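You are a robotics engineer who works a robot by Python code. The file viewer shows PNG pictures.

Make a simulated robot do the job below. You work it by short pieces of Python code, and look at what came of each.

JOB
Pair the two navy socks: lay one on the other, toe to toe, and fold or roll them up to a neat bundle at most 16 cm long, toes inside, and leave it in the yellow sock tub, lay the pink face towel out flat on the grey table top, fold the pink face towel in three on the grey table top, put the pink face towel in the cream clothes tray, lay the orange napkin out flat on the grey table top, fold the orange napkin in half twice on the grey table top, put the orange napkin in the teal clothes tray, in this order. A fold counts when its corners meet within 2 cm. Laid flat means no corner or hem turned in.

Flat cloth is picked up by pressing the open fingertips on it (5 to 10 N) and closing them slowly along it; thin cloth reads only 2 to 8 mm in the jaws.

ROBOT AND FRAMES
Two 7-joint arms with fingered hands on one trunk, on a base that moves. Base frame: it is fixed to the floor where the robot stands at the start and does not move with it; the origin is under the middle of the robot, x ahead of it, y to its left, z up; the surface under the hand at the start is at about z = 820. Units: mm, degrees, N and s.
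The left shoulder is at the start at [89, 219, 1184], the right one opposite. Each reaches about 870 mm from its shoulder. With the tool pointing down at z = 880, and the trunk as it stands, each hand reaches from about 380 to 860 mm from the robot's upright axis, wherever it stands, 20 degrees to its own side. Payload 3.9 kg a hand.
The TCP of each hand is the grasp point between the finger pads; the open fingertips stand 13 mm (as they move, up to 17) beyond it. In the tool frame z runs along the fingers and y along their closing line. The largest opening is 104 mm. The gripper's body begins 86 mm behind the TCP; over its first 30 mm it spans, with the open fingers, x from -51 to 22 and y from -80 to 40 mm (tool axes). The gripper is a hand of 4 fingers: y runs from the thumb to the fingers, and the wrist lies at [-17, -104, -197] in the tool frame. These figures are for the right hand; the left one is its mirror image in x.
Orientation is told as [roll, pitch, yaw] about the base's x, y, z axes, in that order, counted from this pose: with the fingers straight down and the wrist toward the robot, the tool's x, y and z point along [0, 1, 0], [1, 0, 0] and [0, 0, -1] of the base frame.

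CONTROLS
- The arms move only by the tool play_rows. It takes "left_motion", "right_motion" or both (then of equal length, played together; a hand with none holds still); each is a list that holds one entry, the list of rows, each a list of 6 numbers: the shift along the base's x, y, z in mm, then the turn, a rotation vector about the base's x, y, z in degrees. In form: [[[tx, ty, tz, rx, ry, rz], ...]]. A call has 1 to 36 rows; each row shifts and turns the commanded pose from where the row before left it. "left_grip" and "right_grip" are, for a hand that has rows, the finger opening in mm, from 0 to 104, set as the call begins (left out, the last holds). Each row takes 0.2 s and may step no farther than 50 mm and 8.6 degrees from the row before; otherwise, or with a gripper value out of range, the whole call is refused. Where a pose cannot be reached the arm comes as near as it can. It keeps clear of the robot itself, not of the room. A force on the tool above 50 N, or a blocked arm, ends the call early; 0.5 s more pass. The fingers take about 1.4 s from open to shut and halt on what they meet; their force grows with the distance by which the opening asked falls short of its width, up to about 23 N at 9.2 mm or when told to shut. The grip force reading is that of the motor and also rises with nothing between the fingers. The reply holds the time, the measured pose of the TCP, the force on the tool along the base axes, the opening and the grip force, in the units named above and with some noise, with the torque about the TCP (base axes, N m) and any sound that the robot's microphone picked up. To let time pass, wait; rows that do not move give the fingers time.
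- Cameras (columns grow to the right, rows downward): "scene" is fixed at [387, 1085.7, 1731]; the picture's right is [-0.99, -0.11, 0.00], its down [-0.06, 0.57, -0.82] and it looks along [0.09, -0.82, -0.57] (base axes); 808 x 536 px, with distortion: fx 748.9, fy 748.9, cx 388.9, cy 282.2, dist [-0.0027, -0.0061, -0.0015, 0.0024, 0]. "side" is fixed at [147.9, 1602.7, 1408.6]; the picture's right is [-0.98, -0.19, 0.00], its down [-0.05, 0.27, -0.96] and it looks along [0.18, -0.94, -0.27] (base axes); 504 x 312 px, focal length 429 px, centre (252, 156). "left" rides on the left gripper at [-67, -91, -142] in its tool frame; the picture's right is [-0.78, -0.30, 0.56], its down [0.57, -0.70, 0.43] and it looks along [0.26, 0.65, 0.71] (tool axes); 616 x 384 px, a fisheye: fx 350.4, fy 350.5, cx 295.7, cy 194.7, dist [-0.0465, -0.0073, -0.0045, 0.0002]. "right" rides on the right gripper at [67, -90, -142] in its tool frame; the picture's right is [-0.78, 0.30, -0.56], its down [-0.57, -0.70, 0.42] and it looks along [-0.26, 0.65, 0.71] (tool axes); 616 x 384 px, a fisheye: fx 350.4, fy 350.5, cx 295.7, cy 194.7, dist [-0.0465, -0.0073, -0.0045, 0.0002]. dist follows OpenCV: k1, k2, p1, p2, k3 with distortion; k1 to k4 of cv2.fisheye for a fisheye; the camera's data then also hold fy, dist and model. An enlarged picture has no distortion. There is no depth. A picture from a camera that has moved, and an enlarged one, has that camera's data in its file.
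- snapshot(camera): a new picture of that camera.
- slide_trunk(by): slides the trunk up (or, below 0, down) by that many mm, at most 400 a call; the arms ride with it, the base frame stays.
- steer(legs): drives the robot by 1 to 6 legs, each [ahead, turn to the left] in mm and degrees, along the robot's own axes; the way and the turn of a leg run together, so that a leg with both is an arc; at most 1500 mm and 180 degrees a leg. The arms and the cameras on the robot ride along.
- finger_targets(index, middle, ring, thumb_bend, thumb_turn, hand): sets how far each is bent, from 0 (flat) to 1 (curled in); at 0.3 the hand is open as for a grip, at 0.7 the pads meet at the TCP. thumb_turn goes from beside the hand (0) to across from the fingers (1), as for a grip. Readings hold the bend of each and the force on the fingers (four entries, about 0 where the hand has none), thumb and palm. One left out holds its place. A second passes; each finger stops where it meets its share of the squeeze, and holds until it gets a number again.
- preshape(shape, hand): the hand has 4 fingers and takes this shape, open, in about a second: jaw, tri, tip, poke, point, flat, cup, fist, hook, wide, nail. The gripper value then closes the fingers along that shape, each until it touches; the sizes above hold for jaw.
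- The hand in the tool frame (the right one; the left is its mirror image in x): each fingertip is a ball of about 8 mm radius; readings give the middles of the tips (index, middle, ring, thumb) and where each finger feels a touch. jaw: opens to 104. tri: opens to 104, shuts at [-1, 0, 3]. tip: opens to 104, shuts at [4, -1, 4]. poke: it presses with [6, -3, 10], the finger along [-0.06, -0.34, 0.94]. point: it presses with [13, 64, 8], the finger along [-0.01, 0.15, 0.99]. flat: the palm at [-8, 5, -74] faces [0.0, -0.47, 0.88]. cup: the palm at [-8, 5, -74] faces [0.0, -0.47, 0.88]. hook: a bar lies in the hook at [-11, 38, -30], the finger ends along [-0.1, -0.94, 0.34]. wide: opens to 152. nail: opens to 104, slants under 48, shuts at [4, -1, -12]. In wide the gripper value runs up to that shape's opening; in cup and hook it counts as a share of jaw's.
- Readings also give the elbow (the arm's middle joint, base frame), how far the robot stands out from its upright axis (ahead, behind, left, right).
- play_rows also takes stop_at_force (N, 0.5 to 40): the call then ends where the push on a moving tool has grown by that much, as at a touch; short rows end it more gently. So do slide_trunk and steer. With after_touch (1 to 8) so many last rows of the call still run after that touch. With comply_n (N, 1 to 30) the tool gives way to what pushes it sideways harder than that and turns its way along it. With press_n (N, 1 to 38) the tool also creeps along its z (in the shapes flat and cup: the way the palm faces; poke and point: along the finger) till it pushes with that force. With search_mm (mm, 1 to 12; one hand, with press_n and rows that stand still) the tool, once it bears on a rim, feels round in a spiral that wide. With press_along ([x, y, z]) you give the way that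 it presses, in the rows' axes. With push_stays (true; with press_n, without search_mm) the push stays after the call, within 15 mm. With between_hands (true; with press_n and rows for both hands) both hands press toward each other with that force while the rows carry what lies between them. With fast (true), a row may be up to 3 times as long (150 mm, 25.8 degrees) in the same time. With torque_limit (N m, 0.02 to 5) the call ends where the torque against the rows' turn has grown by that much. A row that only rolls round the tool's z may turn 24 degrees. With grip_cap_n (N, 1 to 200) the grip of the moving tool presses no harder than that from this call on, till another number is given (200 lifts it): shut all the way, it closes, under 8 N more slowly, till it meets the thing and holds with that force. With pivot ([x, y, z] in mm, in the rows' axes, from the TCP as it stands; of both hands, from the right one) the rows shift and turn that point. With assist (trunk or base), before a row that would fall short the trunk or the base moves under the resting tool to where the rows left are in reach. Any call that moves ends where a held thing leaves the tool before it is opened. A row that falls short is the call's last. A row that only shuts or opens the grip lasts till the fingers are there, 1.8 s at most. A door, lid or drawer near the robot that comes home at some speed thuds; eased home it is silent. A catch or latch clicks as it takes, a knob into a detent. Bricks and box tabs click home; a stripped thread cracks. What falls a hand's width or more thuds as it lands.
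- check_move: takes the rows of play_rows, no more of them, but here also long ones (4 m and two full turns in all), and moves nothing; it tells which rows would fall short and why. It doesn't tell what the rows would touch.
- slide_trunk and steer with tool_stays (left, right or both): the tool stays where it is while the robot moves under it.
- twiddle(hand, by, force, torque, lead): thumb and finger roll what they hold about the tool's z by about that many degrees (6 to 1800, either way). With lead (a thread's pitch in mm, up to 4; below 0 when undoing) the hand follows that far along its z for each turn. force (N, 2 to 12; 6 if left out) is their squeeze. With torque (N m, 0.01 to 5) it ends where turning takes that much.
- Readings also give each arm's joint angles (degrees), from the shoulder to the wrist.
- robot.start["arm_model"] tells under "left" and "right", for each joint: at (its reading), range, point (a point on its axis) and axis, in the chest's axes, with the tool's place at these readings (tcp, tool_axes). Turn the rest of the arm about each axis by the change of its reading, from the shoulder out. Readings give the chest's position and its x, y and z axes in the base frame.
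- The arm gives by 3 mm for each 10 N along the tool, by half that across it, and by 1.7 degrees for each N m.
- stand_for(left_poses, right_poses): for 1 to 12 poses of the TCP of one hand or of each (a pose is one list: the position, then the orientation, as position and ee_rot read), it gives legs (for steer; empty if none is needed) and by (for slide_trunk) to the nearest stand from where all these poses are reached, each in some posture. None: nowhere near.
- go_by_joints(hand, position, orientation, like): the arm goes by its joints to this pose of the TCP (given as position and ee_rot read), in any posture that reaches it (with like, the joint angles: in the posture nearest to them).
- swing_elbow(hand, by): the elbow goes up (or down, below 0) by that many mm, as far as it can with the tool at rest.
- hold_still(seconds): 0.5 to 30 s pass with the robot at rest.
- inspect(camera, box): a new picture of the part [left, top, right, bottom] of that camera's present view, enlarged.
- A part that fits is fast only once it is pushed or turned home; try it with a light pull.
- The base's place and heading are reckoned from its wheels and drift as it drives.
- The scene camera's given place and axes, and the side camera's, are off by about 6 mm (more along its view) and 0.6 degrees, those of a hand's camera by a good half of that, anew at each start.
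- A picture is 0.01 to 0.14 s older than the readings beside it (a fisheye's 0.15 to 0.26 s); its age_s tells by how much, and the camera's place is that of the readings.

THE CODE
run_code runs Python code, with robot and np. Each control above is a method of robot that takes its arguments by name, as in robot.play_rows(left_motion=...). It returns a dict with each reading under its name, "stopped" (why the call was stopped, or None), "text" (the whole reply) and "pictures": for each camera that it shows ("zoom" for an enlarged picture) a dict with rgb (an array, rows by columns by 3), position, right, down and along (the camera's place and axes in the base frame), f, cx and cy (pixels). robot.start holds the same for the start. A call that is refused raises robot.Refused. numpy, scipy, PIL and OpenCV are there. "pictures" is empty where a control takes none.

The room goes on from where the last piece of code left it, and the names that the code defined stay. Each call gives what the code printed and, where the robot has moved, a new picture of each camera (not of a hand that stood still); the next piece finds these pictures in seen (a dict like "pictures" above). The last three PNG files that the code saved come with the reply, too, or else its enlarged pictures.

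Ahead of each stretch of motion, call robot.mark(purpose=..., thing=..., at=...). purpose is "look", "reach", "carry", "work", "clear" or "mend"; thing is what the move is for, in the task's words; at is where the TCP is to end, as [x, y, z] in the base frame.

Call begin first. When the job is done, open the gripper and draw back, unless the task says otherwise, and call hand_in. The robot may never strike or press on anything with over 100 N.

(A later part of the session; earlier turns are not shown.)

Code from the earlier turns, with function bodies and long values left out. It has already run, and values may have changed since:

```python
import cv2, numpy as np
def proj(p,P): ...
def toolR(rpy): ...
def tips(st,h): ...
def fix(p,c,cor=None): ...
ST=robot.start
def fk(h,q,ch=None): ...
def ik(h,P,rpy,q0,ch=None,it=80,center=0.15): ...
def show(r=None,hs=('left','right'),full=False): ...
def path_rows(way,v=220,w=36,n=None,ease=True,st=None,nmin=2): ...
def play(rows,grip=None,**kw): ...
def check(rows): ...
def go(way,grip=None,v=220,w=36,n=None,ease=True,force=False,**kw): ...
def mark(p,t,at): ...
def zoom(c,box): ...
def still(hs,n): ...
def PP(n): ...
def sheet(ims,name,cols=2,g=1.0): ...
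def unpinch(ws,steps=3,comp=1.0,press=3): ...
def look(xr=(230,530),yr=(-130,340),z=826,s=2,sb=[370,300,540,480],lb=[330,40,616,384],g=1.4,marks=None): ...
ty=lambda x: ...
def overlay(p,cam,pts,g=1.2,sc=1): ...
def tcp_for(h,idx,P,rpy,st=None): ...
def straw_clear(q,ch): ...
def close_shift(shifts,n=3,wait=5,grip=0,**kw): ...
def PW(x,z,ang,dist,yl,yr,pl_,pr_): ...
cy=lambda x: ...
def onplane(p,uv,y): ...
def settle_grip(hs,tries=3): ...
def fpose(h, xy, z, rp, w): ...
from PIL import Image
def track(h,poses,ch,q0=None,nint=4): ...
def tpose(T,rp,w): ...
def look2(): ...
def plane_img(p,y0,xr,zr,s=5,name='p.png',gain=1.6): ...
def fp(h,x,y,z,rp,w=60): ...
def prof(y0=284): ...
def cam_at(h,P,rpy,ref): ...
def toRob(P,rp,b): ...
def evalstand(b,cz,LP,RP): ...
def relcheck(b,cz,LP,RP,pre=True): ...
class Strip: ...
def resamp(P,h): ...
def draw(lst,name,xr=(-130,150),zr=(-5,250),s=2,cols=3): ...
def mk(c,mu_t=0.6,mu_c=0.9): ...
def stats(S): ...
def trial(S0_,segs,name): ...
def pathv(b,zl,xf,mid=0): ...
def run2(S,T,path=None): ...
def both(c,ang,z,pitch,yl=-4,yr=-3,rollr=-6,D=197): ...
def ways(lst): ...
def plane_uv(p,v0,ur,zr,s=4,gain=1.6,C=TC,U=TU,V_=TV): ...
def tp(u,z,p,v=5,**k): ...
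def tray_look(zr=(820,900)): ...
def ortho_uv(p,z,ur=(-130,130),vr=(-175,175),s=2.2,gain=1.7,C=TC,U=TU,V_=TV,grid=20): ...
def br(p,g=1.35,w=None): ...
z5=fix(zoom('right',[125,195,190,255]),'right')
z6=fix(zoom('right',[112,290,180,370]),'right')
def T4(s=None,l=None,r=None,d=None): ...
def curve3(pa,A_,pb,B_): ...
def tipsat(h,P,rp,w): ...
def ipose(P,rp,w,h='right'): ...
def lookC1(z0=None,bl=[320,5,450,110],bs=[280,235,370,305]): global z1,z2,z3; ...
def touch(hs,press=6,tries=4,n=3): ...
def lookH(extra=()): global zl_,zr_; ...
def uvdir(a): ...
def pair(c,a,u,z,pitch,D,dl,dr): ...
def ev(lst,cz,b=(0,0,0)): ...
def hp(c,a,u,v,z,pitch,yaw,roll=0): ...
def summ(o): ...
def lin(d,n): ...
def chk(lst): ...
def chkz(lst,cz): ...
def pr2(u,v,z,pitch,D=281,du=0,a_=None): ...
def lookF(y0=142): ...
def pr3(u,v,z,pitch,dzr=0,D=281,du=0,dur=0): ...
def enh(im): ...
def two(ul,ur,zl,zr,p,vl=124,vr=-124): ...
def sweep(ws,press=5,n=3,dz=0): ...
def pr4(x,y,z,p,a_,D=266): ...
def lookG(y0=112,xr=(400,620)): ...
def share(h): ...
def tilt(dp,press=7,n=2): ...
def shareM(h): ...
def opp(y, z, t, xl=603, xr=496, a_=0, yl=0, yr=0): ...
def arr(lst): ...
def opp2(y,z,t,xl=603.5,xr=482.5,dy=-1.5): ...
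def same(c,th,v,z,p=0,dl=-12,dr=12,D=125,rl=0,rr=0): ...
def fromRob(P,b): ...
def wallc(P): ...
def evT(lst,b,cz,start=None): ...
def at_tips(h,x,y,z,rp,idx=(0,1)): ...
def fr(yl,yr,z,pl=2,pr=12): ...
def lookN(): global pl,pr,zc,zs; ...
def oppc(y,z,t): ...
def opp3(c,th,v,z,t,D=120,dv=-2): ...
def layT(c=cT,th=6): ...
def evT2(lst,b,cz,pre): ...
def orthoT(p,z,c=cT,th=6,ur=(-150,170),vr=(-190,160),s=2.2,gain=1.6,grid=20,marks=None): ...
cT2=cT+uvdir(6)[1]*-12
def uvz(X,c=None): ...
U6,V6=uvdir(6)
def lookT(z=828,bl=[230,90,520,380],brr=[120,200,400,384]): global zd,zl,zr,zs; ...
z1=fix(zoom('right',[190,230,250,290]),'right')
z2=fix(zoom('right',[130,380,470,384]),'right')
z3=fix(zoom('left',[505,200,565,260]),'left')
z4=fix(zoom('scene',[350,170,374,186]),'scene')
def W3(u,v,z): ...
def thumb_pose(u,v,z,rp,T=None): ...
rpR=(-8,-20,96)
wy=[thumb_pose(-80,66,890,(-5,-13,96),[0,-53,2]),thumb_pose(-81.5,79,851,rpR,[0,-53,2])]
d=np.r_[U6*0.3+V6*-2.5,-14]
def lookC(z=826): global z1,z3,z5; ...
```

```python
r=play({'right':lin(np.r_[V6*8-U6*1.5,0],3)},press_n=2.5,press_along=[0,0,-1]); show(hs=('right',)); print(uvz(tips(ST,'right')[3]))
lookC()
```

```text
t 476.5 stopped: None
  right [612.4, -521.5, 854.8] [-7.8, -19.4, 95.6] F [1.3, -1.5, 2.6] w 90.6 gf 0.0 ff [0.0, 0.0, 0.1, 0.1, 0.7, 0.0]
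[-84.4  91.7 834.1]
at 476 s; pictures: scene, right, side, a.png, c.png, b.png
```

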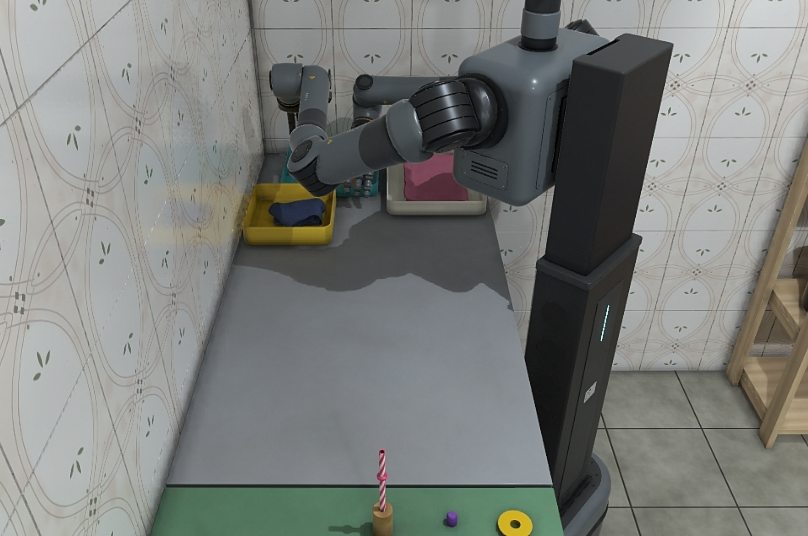

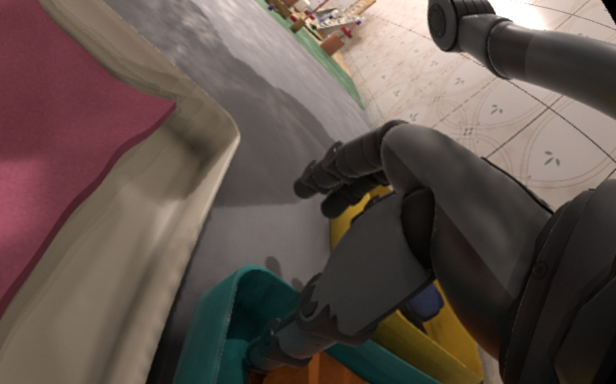

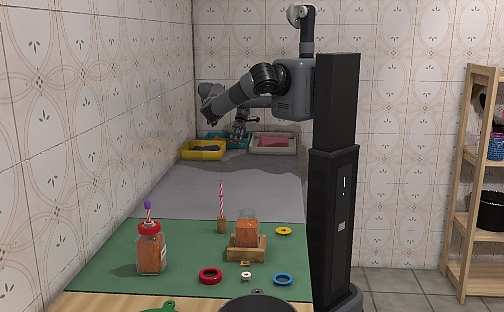

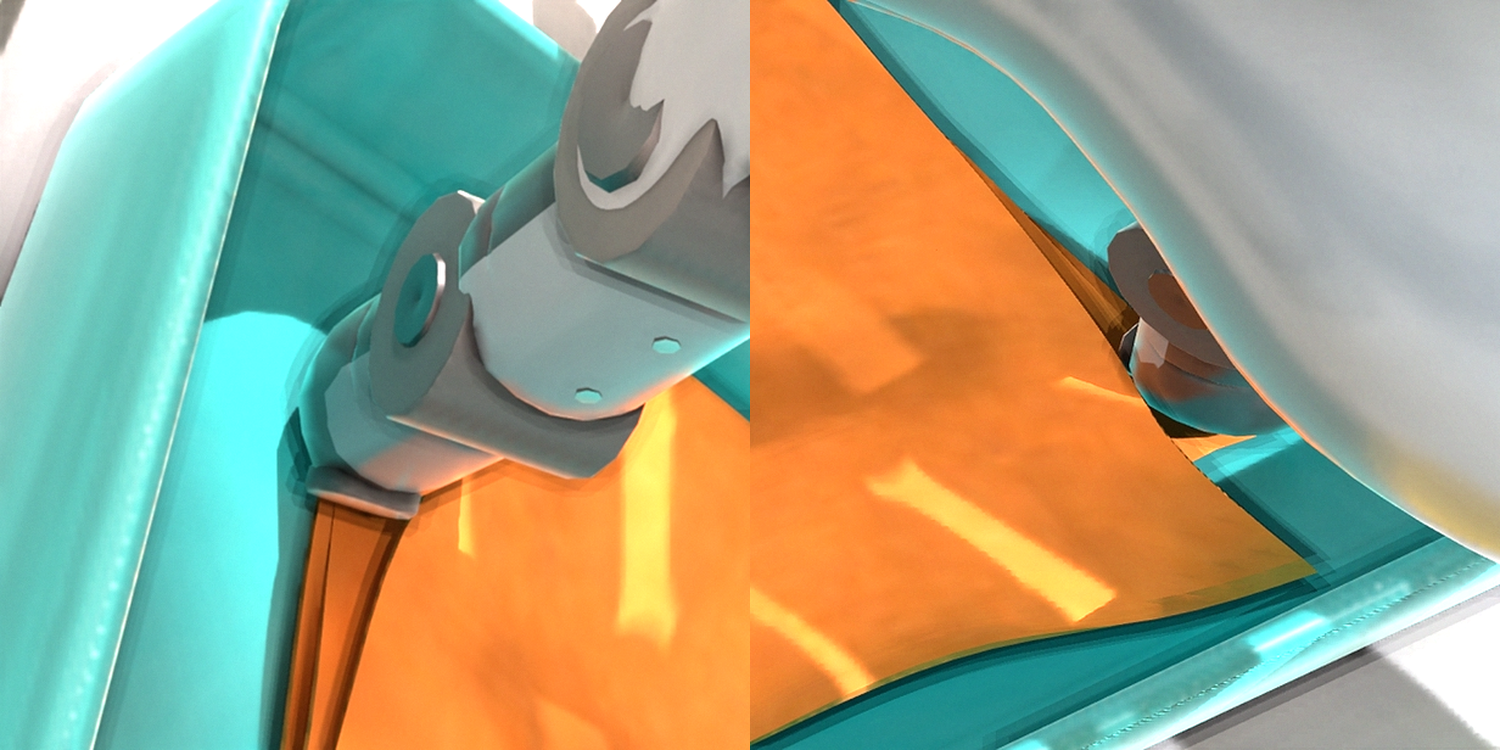

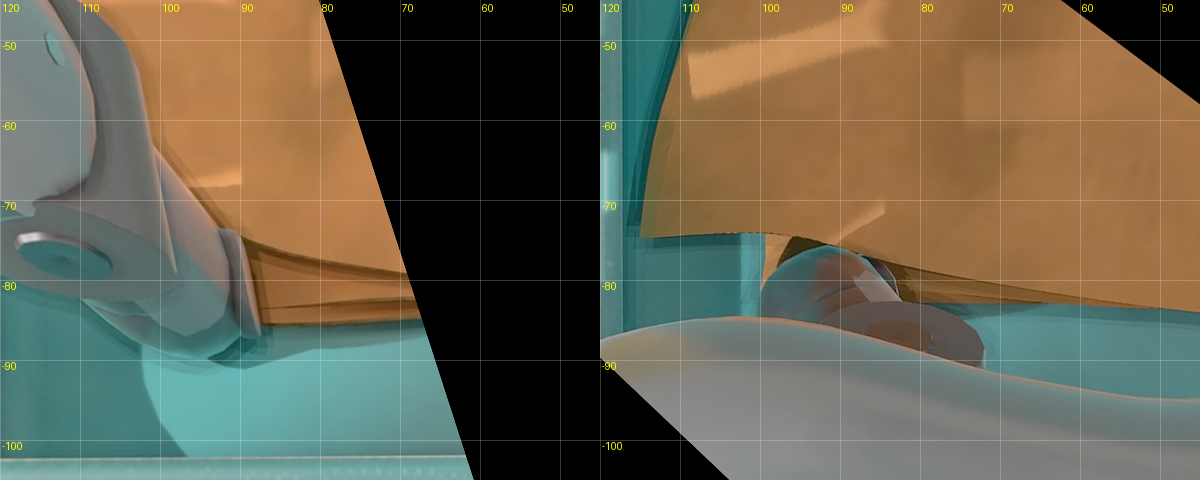

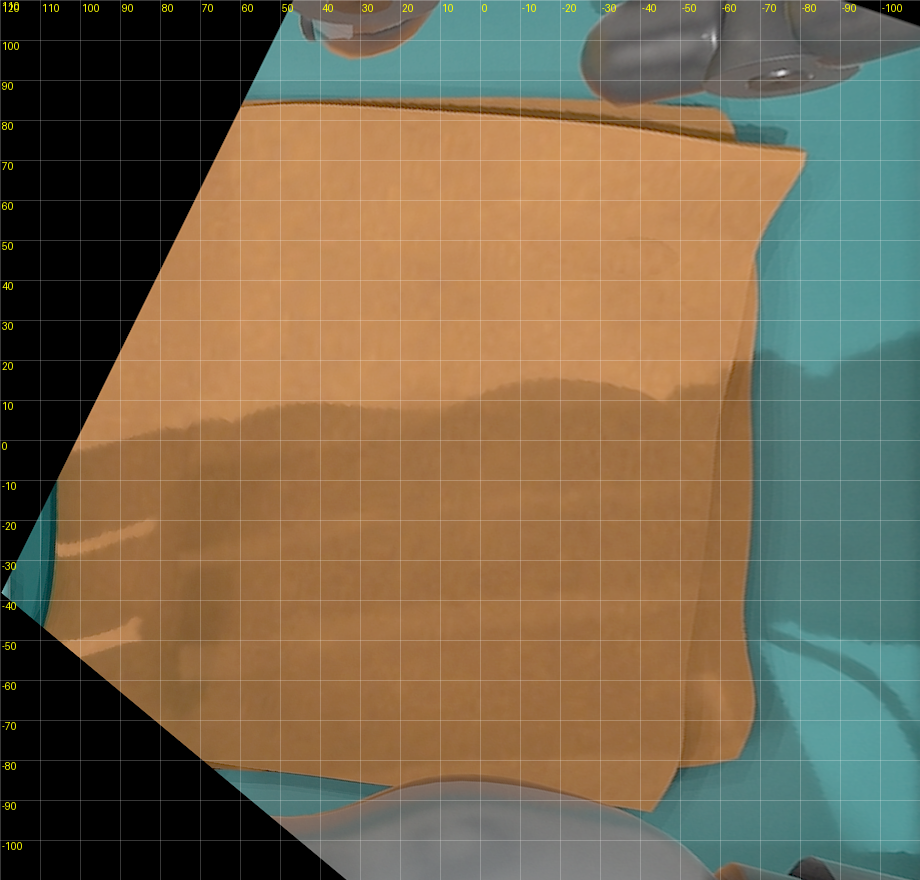

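```python
r=play({'right':lin(np.r_[V6*11+U6*1.0,0],4)},press_n=2.5,press_along=[0,0,-1]); show(hs=('right',)); print(uvz(tips(ST,'right')[3]))
lookC()
```

```text
t 477.7 stopped: None
  right [611.2, -509.2, 854.6] [-7.7, -19.4, 95.6] F [-0.9, -0.3, 3.3] w 90.6 gf 0.1 ff [0.1, 0.1, 0.0, 0.0, 0.6, 0.1]
[-84.4 104.  833.9]
at 478 s; pictures: scene, right, side, a.png, c.png, b.png
```

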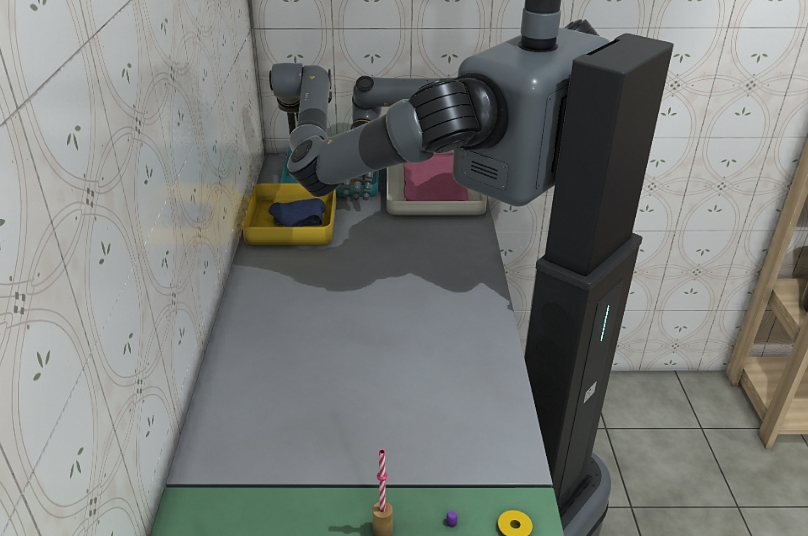

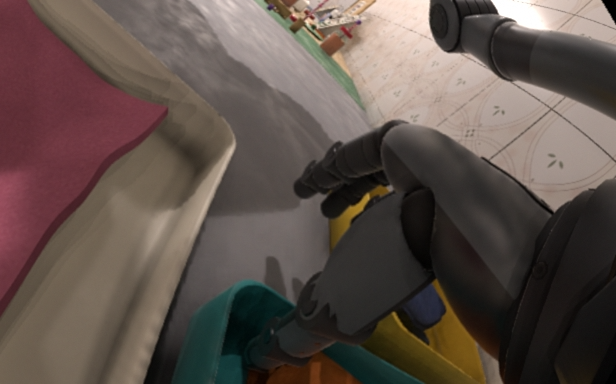

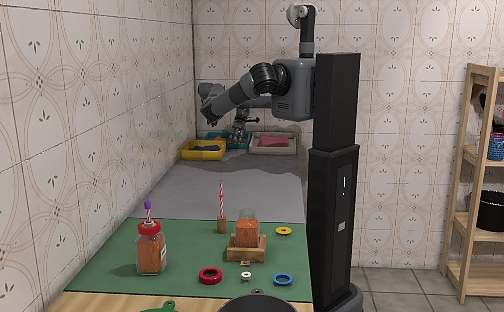

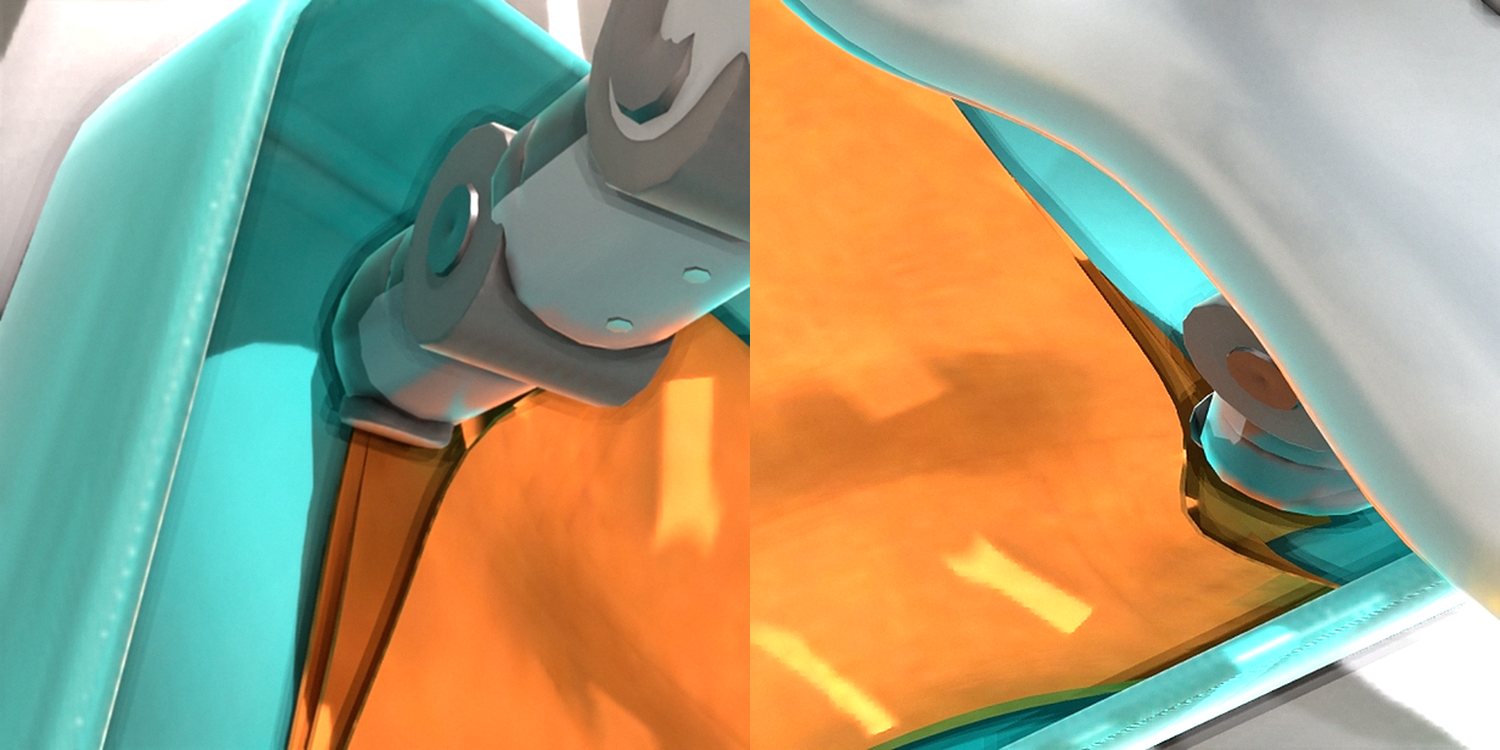

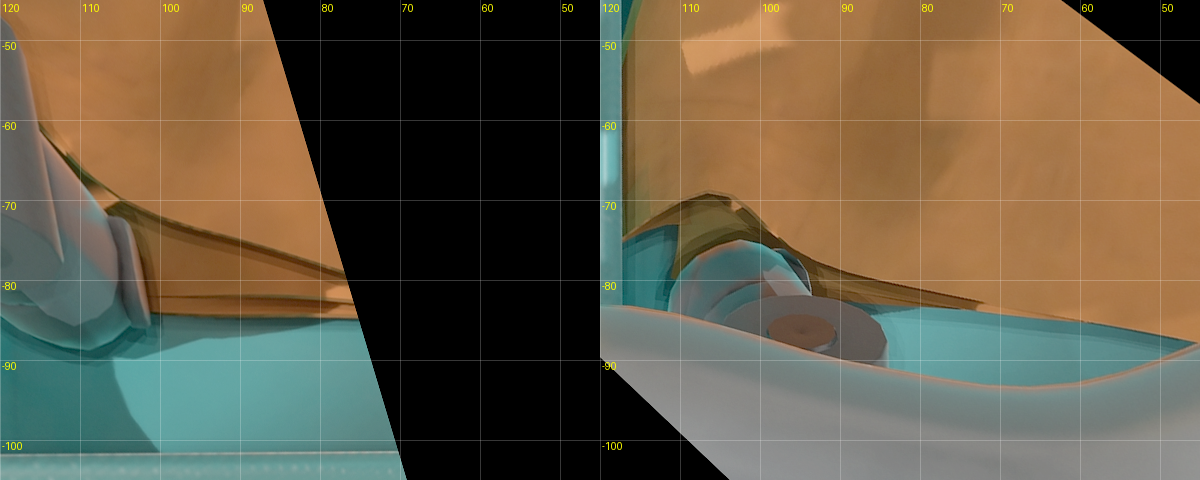

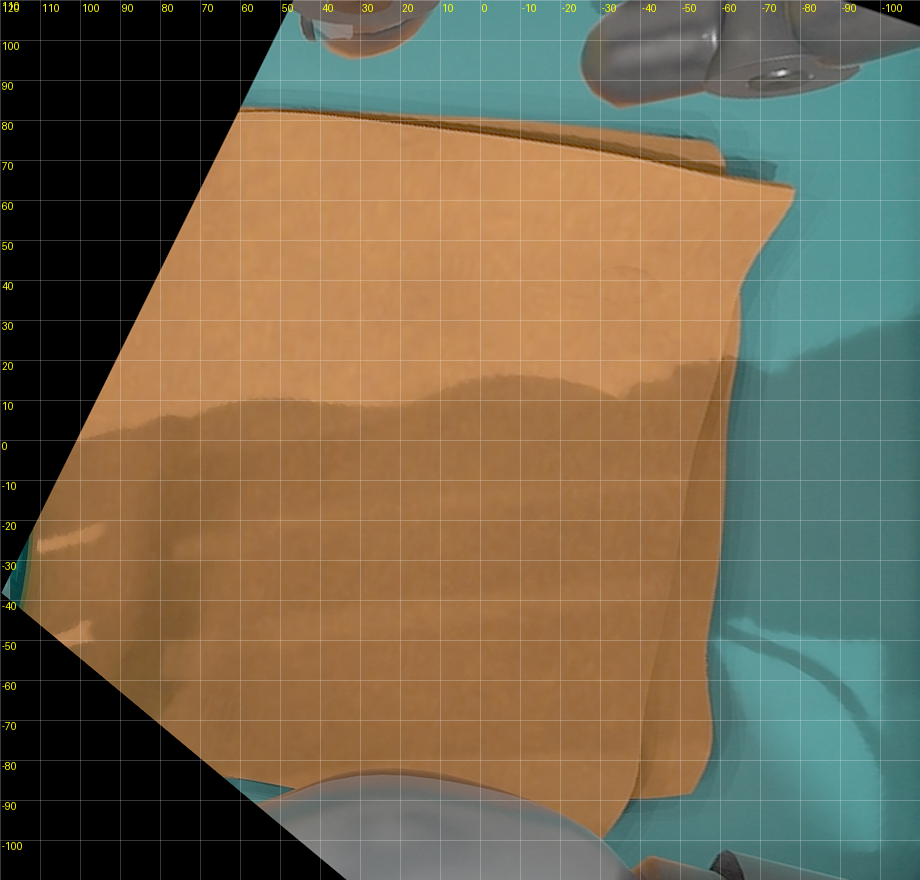

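```python
T=ST['right_fingertips'][3]
wy=[thumb_pose(-86,101,862,(-8,-19,94)),thumb_pose(-90,50,888,(-3,-13,62)),thumb_pose(-97,-15,872,(0,-9,30)),thumb_pose(-97,-23,856,(0,-9,26))]
print([uvz(p[0]).tolist() for p in wy])
ch=np.array([0,0,ST['chest position'][2]]);b=ST['robot x, y, heading']
q=None
for P,rp in wy:
    p,r_=toRob(P,rp,b);q,e,m,Ps=ik('right',p,r_,ST['right_joint angles'] if q is None else q,ch);Pw=fromRob(Ps,b);print(round(e,1),round(m),np.round(wallc(Pw[3:5])[0]),np.round(wallc(Pw[5:])[0]),uvz(Pw[5]))
print(check(path_rows({'right':wy},v=110,w=36)))
zw=fix(zoom('left',[230,40,430,240]),'left')
Image.fromarray(orthoT(zw,820,cT2,ur=(-110,140),vr=(-230,-80),s=4,gain=1.6,grid=10)).save('a.png')
```

```text
[[-84.6, 151.5, 882.3], [-60.8, 93.5, 903.0], [-48.3, 6.7, 883.3], [-46.9, -4.8, 867.3]]
0.0 31 176.0 139.0 [-101.1  -10.9 1034.5]
0.0 47 165.0 119.0 [-137.2  -31.2 1071.6]
0.0 55 157.0 87.0 [-163.8  -63.  1061. ]
0.0 57 161.0 84.0 [-167.   -66.3 1045. ]
(True, 'every row is in reach\nright fingertips at the last pose, as now bent (base frame): [[709.0, -629.0, 870.0], [719.0, -649.0, 870.0], [728.0, -670.0, 873.0], [619.0, -686.0, 854.0]]')
at 478 s; pictures: scene, side, a.png
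```

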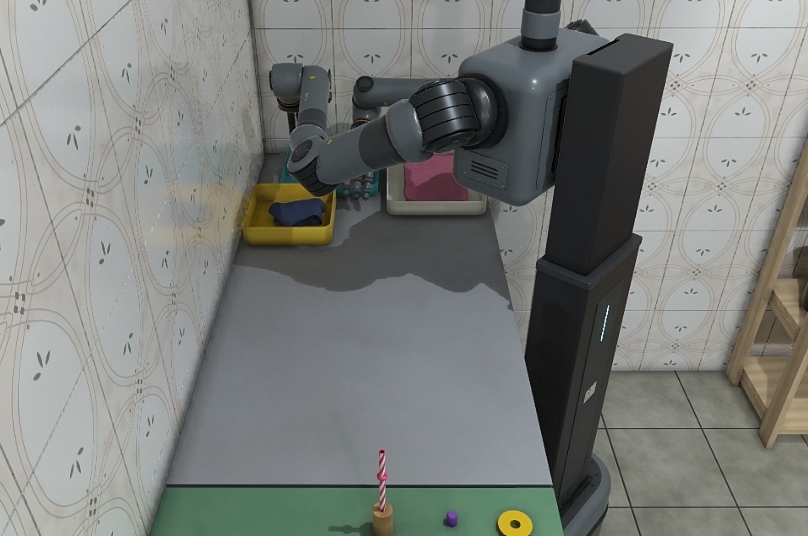

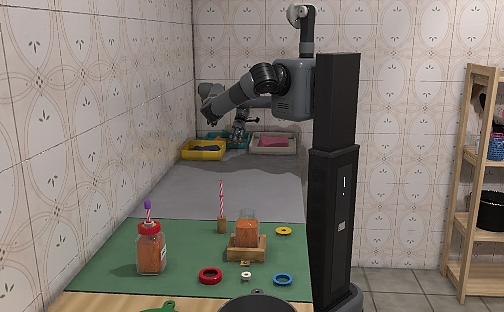

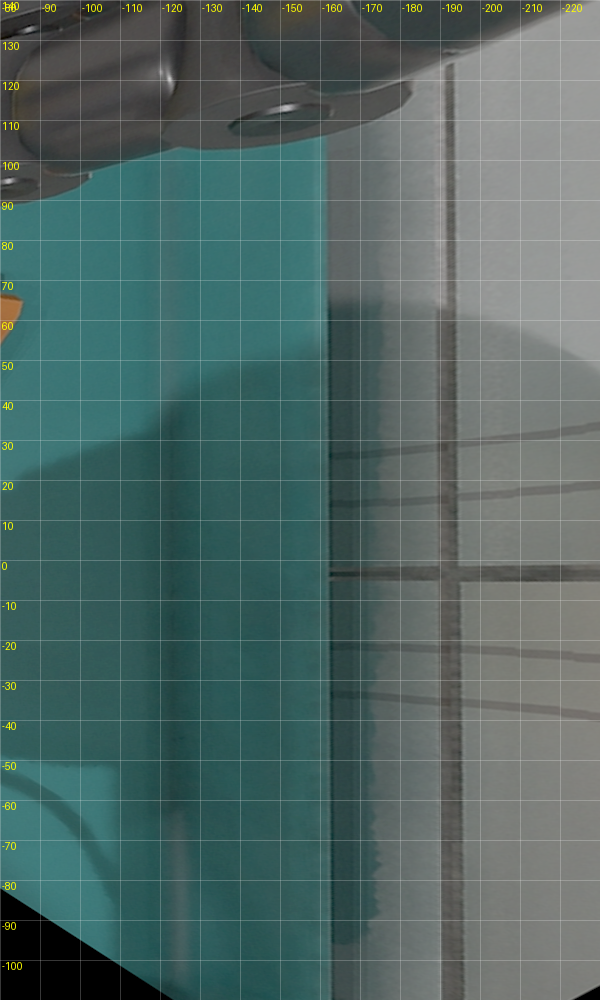

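```python
wy=[thumb_pose(-86,101,862,(-8,-19,94)),thumb_pose(-90,55,890,(-3,-13,55)),thumb_pose(-97,-12,874,(0,-9,16)),thumb_pose(-97,-22,856,(0,-9,10))]
mark('mend','top corner of the orange napkin',wy[-1][0])
r=go({'right':wy},v=120,w=38); show(hs=('right',),full=True)
print([uvz(t).tolist() for t in tips(ST,'right')])
def armclear():
    b=ST['robot x, y, heading']
    Pw=fromRob(np.array(fk('right',ST['right_joint angles'],np.array([0,0,ST['chest position'][2]]))[2]),b);print('wall clearance elbow, wrist',wallc(Pw[3:5])[0].round(),wallc(Pw[5:])[0].round())
armclear()
def zat(cam,X,half):
    p=fix(robot.snapshot(camera=cam)['pictures'][cam],cam);c=proj(p,np.array(X,float)[None])[0]
    cx=min(max(c[0],half),616-half);cy=min(max(c[1],2),382);hy=min(half,cy,384-cy)
    return fix(zoom(cam,[cx-half,cy-hy,cx+half,cy+hy]),cam)
z1=zat('right',W3(-90,-35,828),90);z5=fix(zoom('left',[270,80,550,360]),'left')
Image.fromarray(np.hstack([br(z1,2.0,800),br(z5,2.2,800)])).save('a.png')
Image.fromarray(orthoT(z1,826,cT2,ur=(-125,-40),vr=(-80,40),s=8,gain=1.8,grid=10)).save('c.png');print(uvz(z1['position']))
```

```text
t 481.4 stopped: None
  right [670.5, -676.1, 865.9] [-0.1, -9.2, 10.2] F [-0.5, 0.2, 0.1] w 91.8 gf 0.0 ff [0.0, 0.1, 0.0, 0.0, 0.1, 0.1]
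     q [36.4, 46.6, -47.2, 91.9, 61.8, -40.3, -5.0] elbow [192.1, -672.9, 1086.7] tips [[11.5, 53.3, 3.6], [-10.7, 53.3, 3.5], [-33.9, 52.8, 0.5], [0.0, -54.4, 2.8]]
[[9.4, -2.4, 870.8], [11.0, -24.6, 871.0], [11.7, -47.8, 873.9], [-96.0, -21.7, 854.4]]
wall clearance elbow, wrist 159.0 101.0
[-163.9   42.5  995.9]
at 481 s; pictures: scene, right, side, a.png, c.png
```

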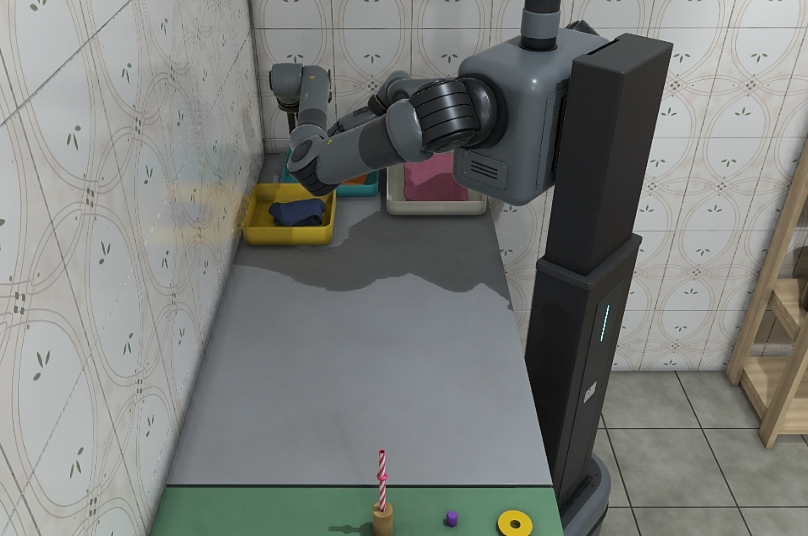

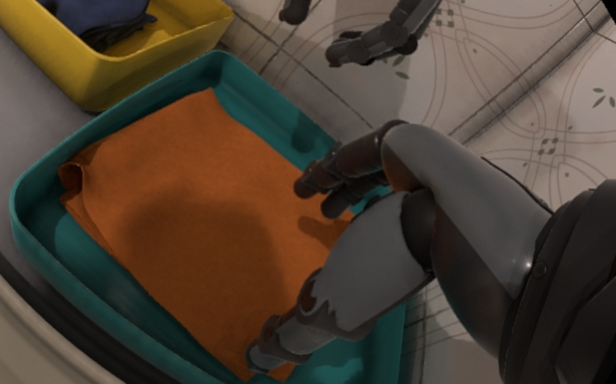

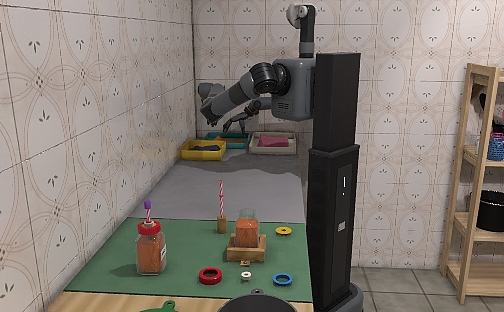

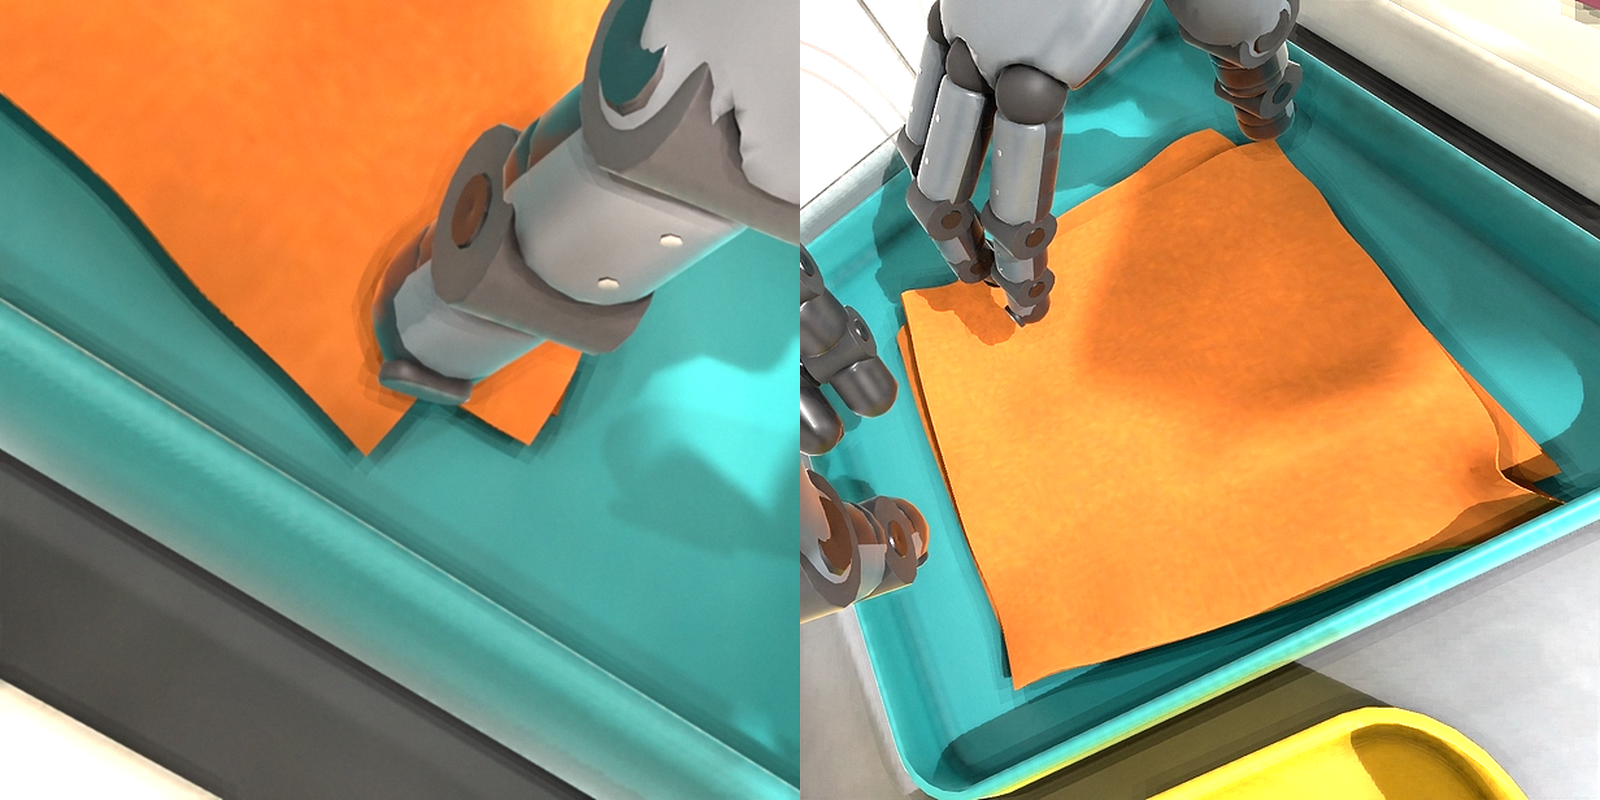

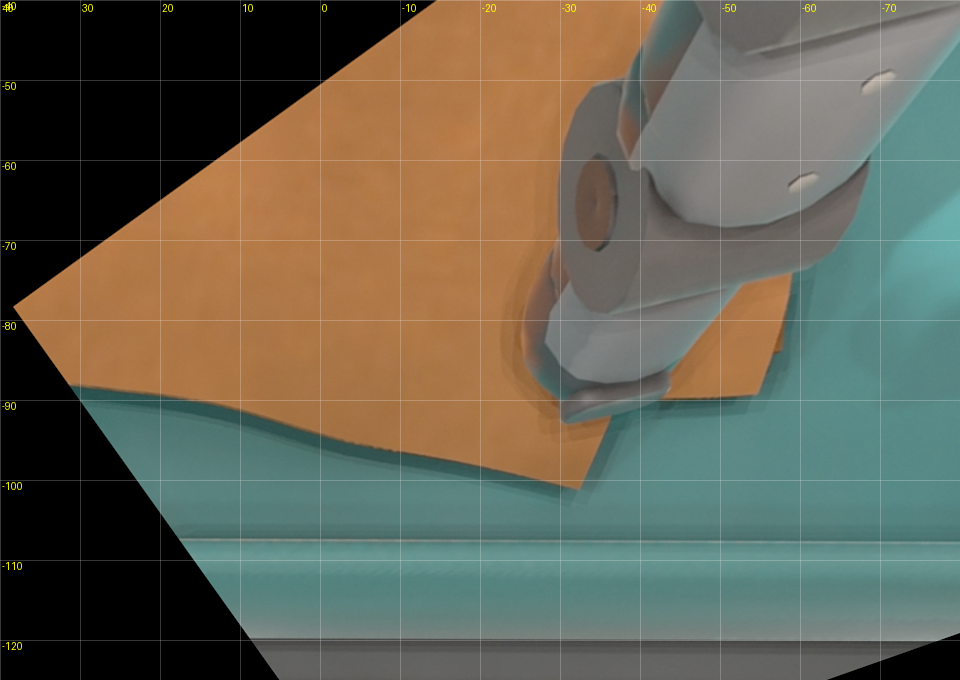

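```python
t0=uvz(tips(ST,'right')[3])
d=np.r_[U6*(-98.3-t0[0])+V6*(-25.5-t0[1]),835.5-t0[2]]
r=play({'right':lin(d,3)})
for k in range(4):
    r=play(still(('right',),2),press_n=2.5,press_along=[0,0,-1])
    if ST['right_contact_force'][2]>1.5: break
show(hs=('right',)); print(uvz(tips(ST,'right')[3]))
r=play({'right':lin(np.r_[V6*-15,0],4)},press_n=2.5,press_along=[0,0,-1]); show(hs=('right',)); print(uvz(tips(ST,'right')[3])); armclear()
def lookD():
    global z1,z5,z6
    z1=zat('right',W3(-90,-45,828),90);z5=fix(zoom('left',[270,80,570,380]),'left');z6=zat('right',W3(-78,95,830),45)
    Image.fromarray(np.hstack([br(z1,2.0,750),br(z6,2.2,750)])).save('a.png')
    Image.fromarray(orthoT(z5,828,cT2,ur=(-120,110),vr=(-110,125),s=4,gain=1.8,grid=10)).save('b.png')
lookD()
```

```text
t 484.6 stopped: None
  right [667.7, -678.3, 844.6] [-0.1, -9.1, 10.2] F [0.1, -0.5, 3.1] w 91.5 gf 0.1 ff [0.0, 0.1, 0.0, 0.0, 0.1, 0.1]
[-98.5 -24.5 833.5]
t 485.8 stopped: None
  right [670.0, -694.6, 843.6] [0.1, -9.0, 10.3] F [0.1, -0.3, 3.6] w 90.2 gf 0.1 ff [0.0, 0.0, 0.0, 0.0, 0.1, 0.1]
[-97.7 -39.8 831.7]
wall clearance elbow, wrist 155.0 83.0
at 486 s; pictures: scene, right, side, a.png, b.png
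```

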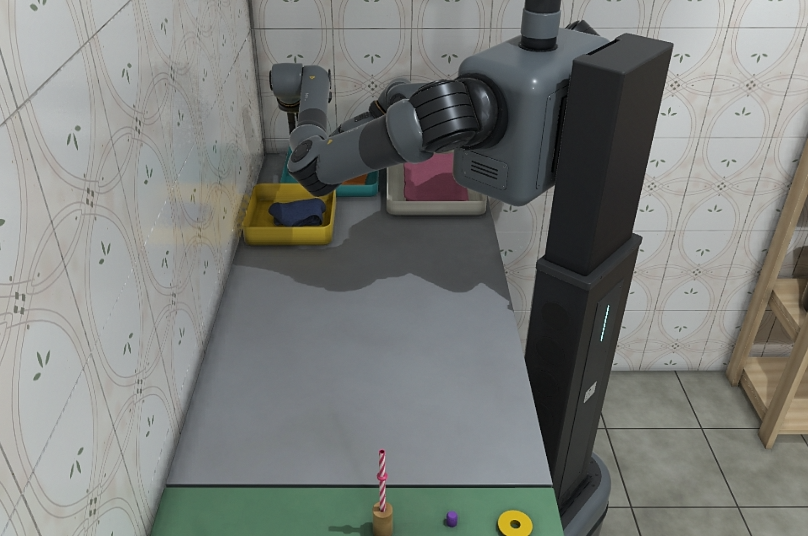

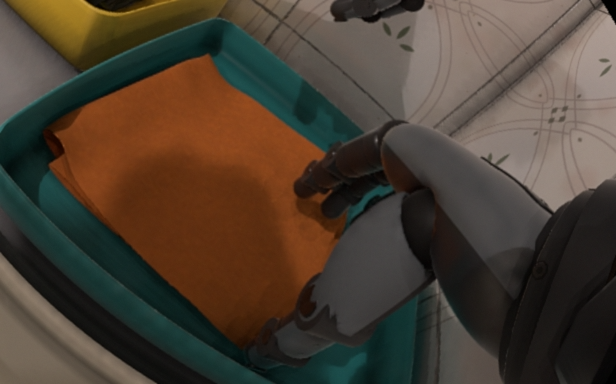

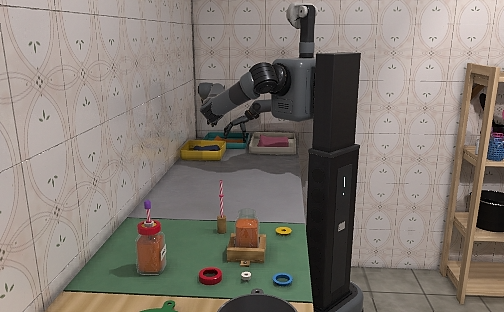

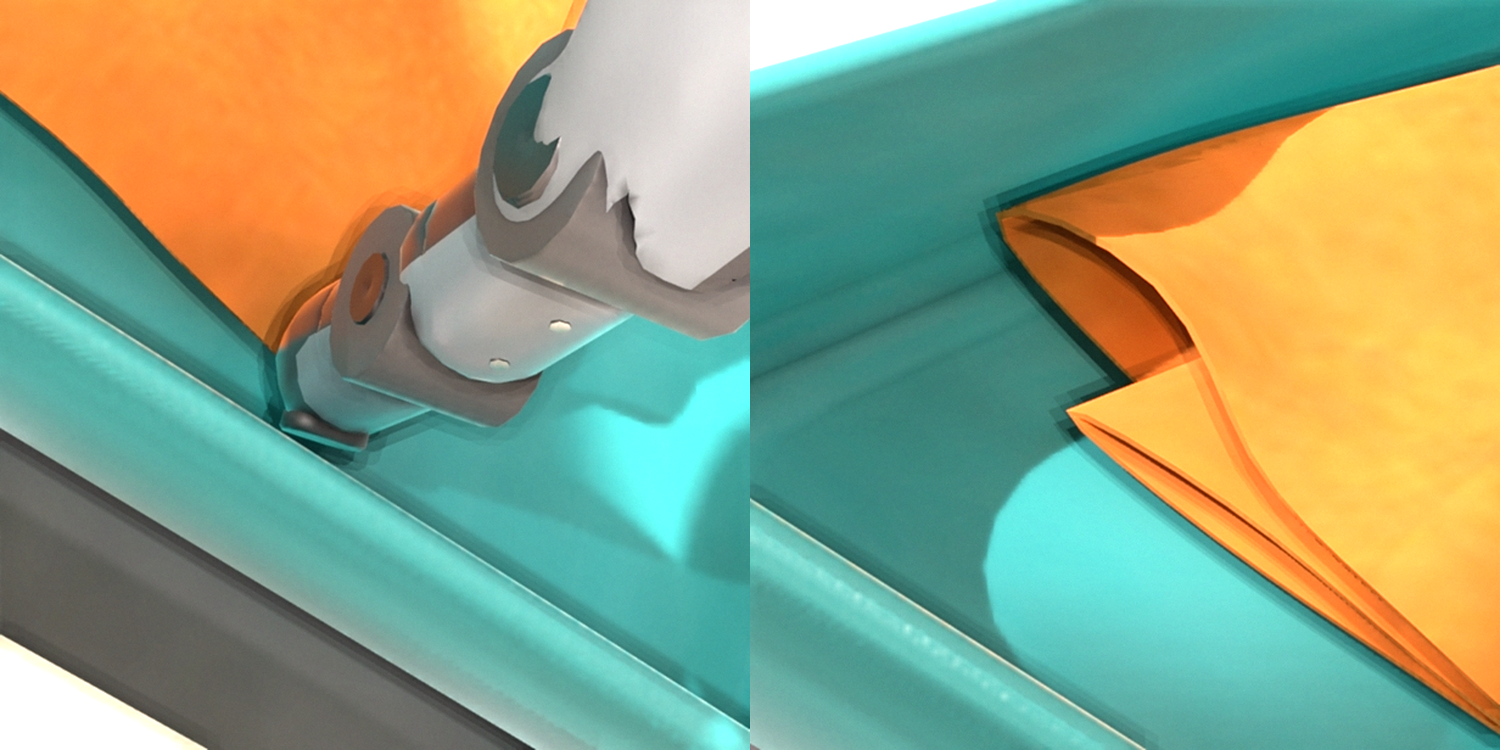

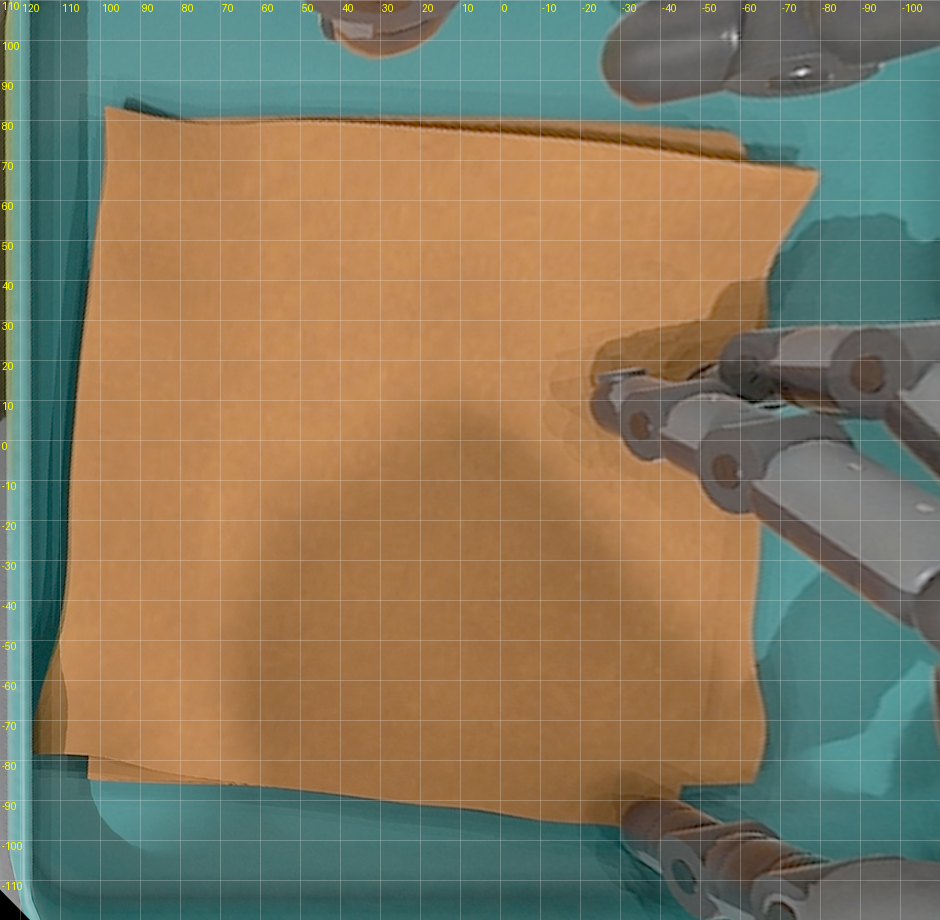

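```python
TL=[0,-54,3]
def lthumb(u,v,z,rp): return (W3(u,v,z)-toolR(rp)@np.array(TL,float),rp)
for yw in (-32,-38,-44):
    wyl=[lthumb(-20,112,925,(0,-5,-62)),lthumb(-78,98,885,(-2,-9,yw-3)),lthumb(-85,97,853,(-3,-10,yw)),lthumb(-85,97,833,(-3,-10,yw))]
    ok,t=check(path_rows({'left':wyl},v=120,w=36));print(yw,ok,'' if ok else t)
    P,rp=wyl[-1];print('  tcp',uvz(P),'cam',uvz(P+toolR(rp)@[-67,-91,-142]),'tips',[uvz(x).tolist() for x in tipsat('left',P,rp,90)])
print('right cam',uvz(np.array(ST['right_position'])+toolR(ST['right_ee_rot'])@[67,-90,-142]),[uvz(t).tolist() for t in tips(ST,'right')])
k=616/750
z3=zat('left',W3(-82,100,828),35)
Image.fromarray(np.hstack([orthoT(z6,826,cT2,ur=(-105,-45),vr=(60,125),s=10,gain=1.8,grid=10),orthoT(z3,826,cT2,ur=(-105,-45),vr=(60,125),s=10,gain=1.8,grid=10)])).save('c.png')
```

```text
-32 True 
  tcp [-43.4  64.7 845.3] cam [-170.5   88.5  972.6] tips [[-8.1, 24.2, 851.1], [5.0, 40.5, 850.0], [18.2, 58.3, 852.8], [-84.2, 96.4, 833.2]]
-38 True 
  tcp [-47.   60.5 845.3] cam [-170.9   97.5  972.6] tips [[-16.1, 16.5, 851.1], [-1.4, 31.5, 850.0], [13.6, 47.8, 852.8], [-84.3, 96.3, 833.2]]
-44 True 
  tcp [-51.   56.8 845.3] cam [-170.4  106.5  972.6] tips [[-24.9, 9.8, 851.1], [-8.7, 23.1, 850.0], [7.9, 37.7, 852.8], [-84.4, 96.3, 833.2]]
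right cam [-161.1   22.1  969.9] [[6.9, -20.7, 848.4], [8.6, -42.8, 848.5], [9.4, -66.0, 851.3], [-97.7, -39.8, 831.7]]
at 486 s; pictures: scene, side, c.png
```

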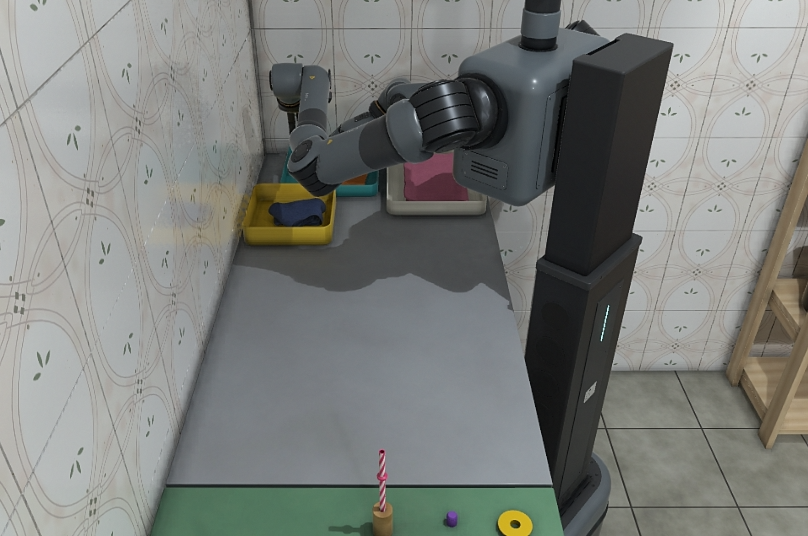

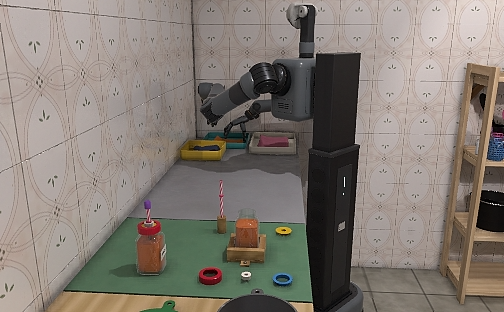

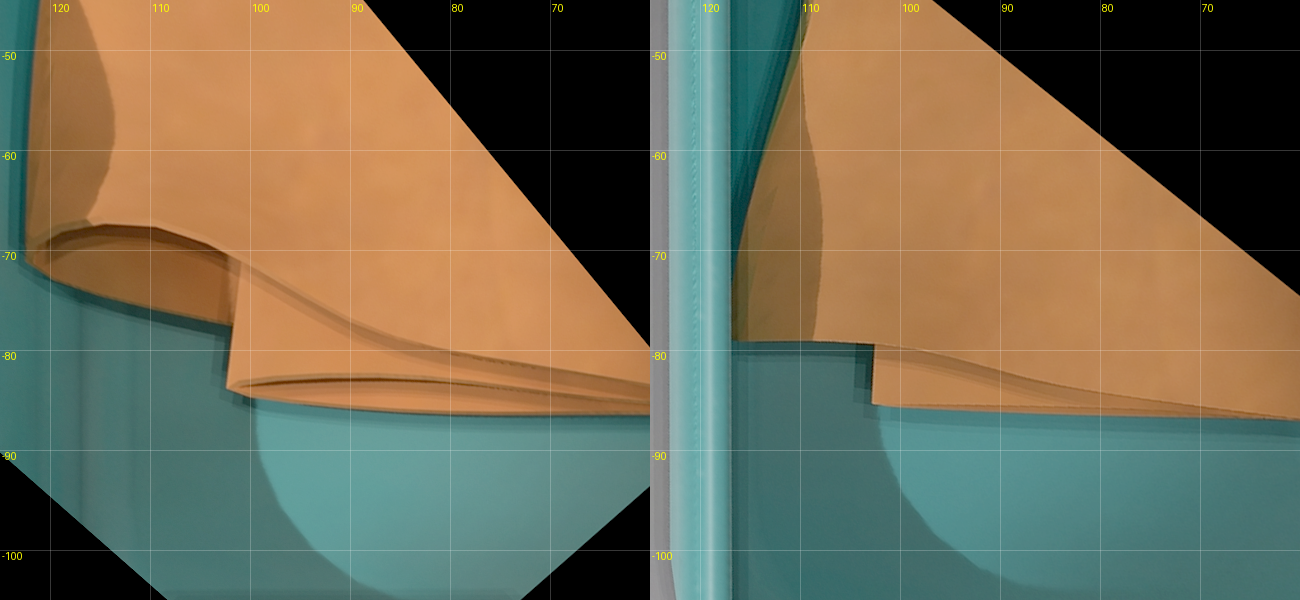

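```python
T=ST['right_fingertips'][3];t0=uvz(tips(ST,'right')[3])
tgt=thumb_pose(t0[0]+13,t0[1]-29,t0[2],(-6,-9.5,9),T)
rows=path_rows({'right':[tgt]},n=7,ease=False);print(check(rows)[0])
mark('mend','orange napkin',tgt[0])
r=play(rows,press_n=2.5,press_along=[0,0,-1]); show(hs=('right',)); print([uvz(t).tolist() for t in tips(ST,'right')]); armclear()
def lookD(vc=70,vh=-70):
    global z1,z5,z6
    z1=zat('right',W3(-80,vh,828),90);z5=fix(zoom('left',[270,80,570,380]),'left');z6=zat('right',W3(-78,vc,830),45)
    Image.fromarray(np.hstack([br(z1,2.0,750),br(z6,2.2,750)])).save('a.png')
    Image.fromarray(orthoT(z5,828,cT2,ur=(-120,110),vr=(-120,125),s=4,gain=1.8,grid=10)).save('b.png')
    z3=zat('left',W3(-80,vc+5,828),35)
    Image.fromarray(np.hstack([orthoT(z6,826,cT2,ur=(-105,-45),vr=(vc-30,vc+35),s=10,gain=1.8,grid=10),orthoT(z3,826,cT2,ur=(-105,-45),vr=(vc-30,vc+35),s=10,gain=1.8,grid=10)])).save('c.png')
lookD()
```

```text
True
t 487.7 stopped: None
  right [686.3, -722.4, 845.2] [-6.1, -9.5, 8.8] F [-0.1, 0.4, 2.1] w 91.7 gf 0.2 ff [0.1, 0.0, 0.0, 0.0, 0.1, 0.1]
[[20.8, -51.8, 849.3], [21.5, -73.9, 851.7], [21.2, -96.7, 857.0], [-85.0, -67.7, 833.1]]
wall clearance elbow, wrist 155.0 74.0
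at 488 s; pictures: scene, right, side, a.png, b.png, c.png
```

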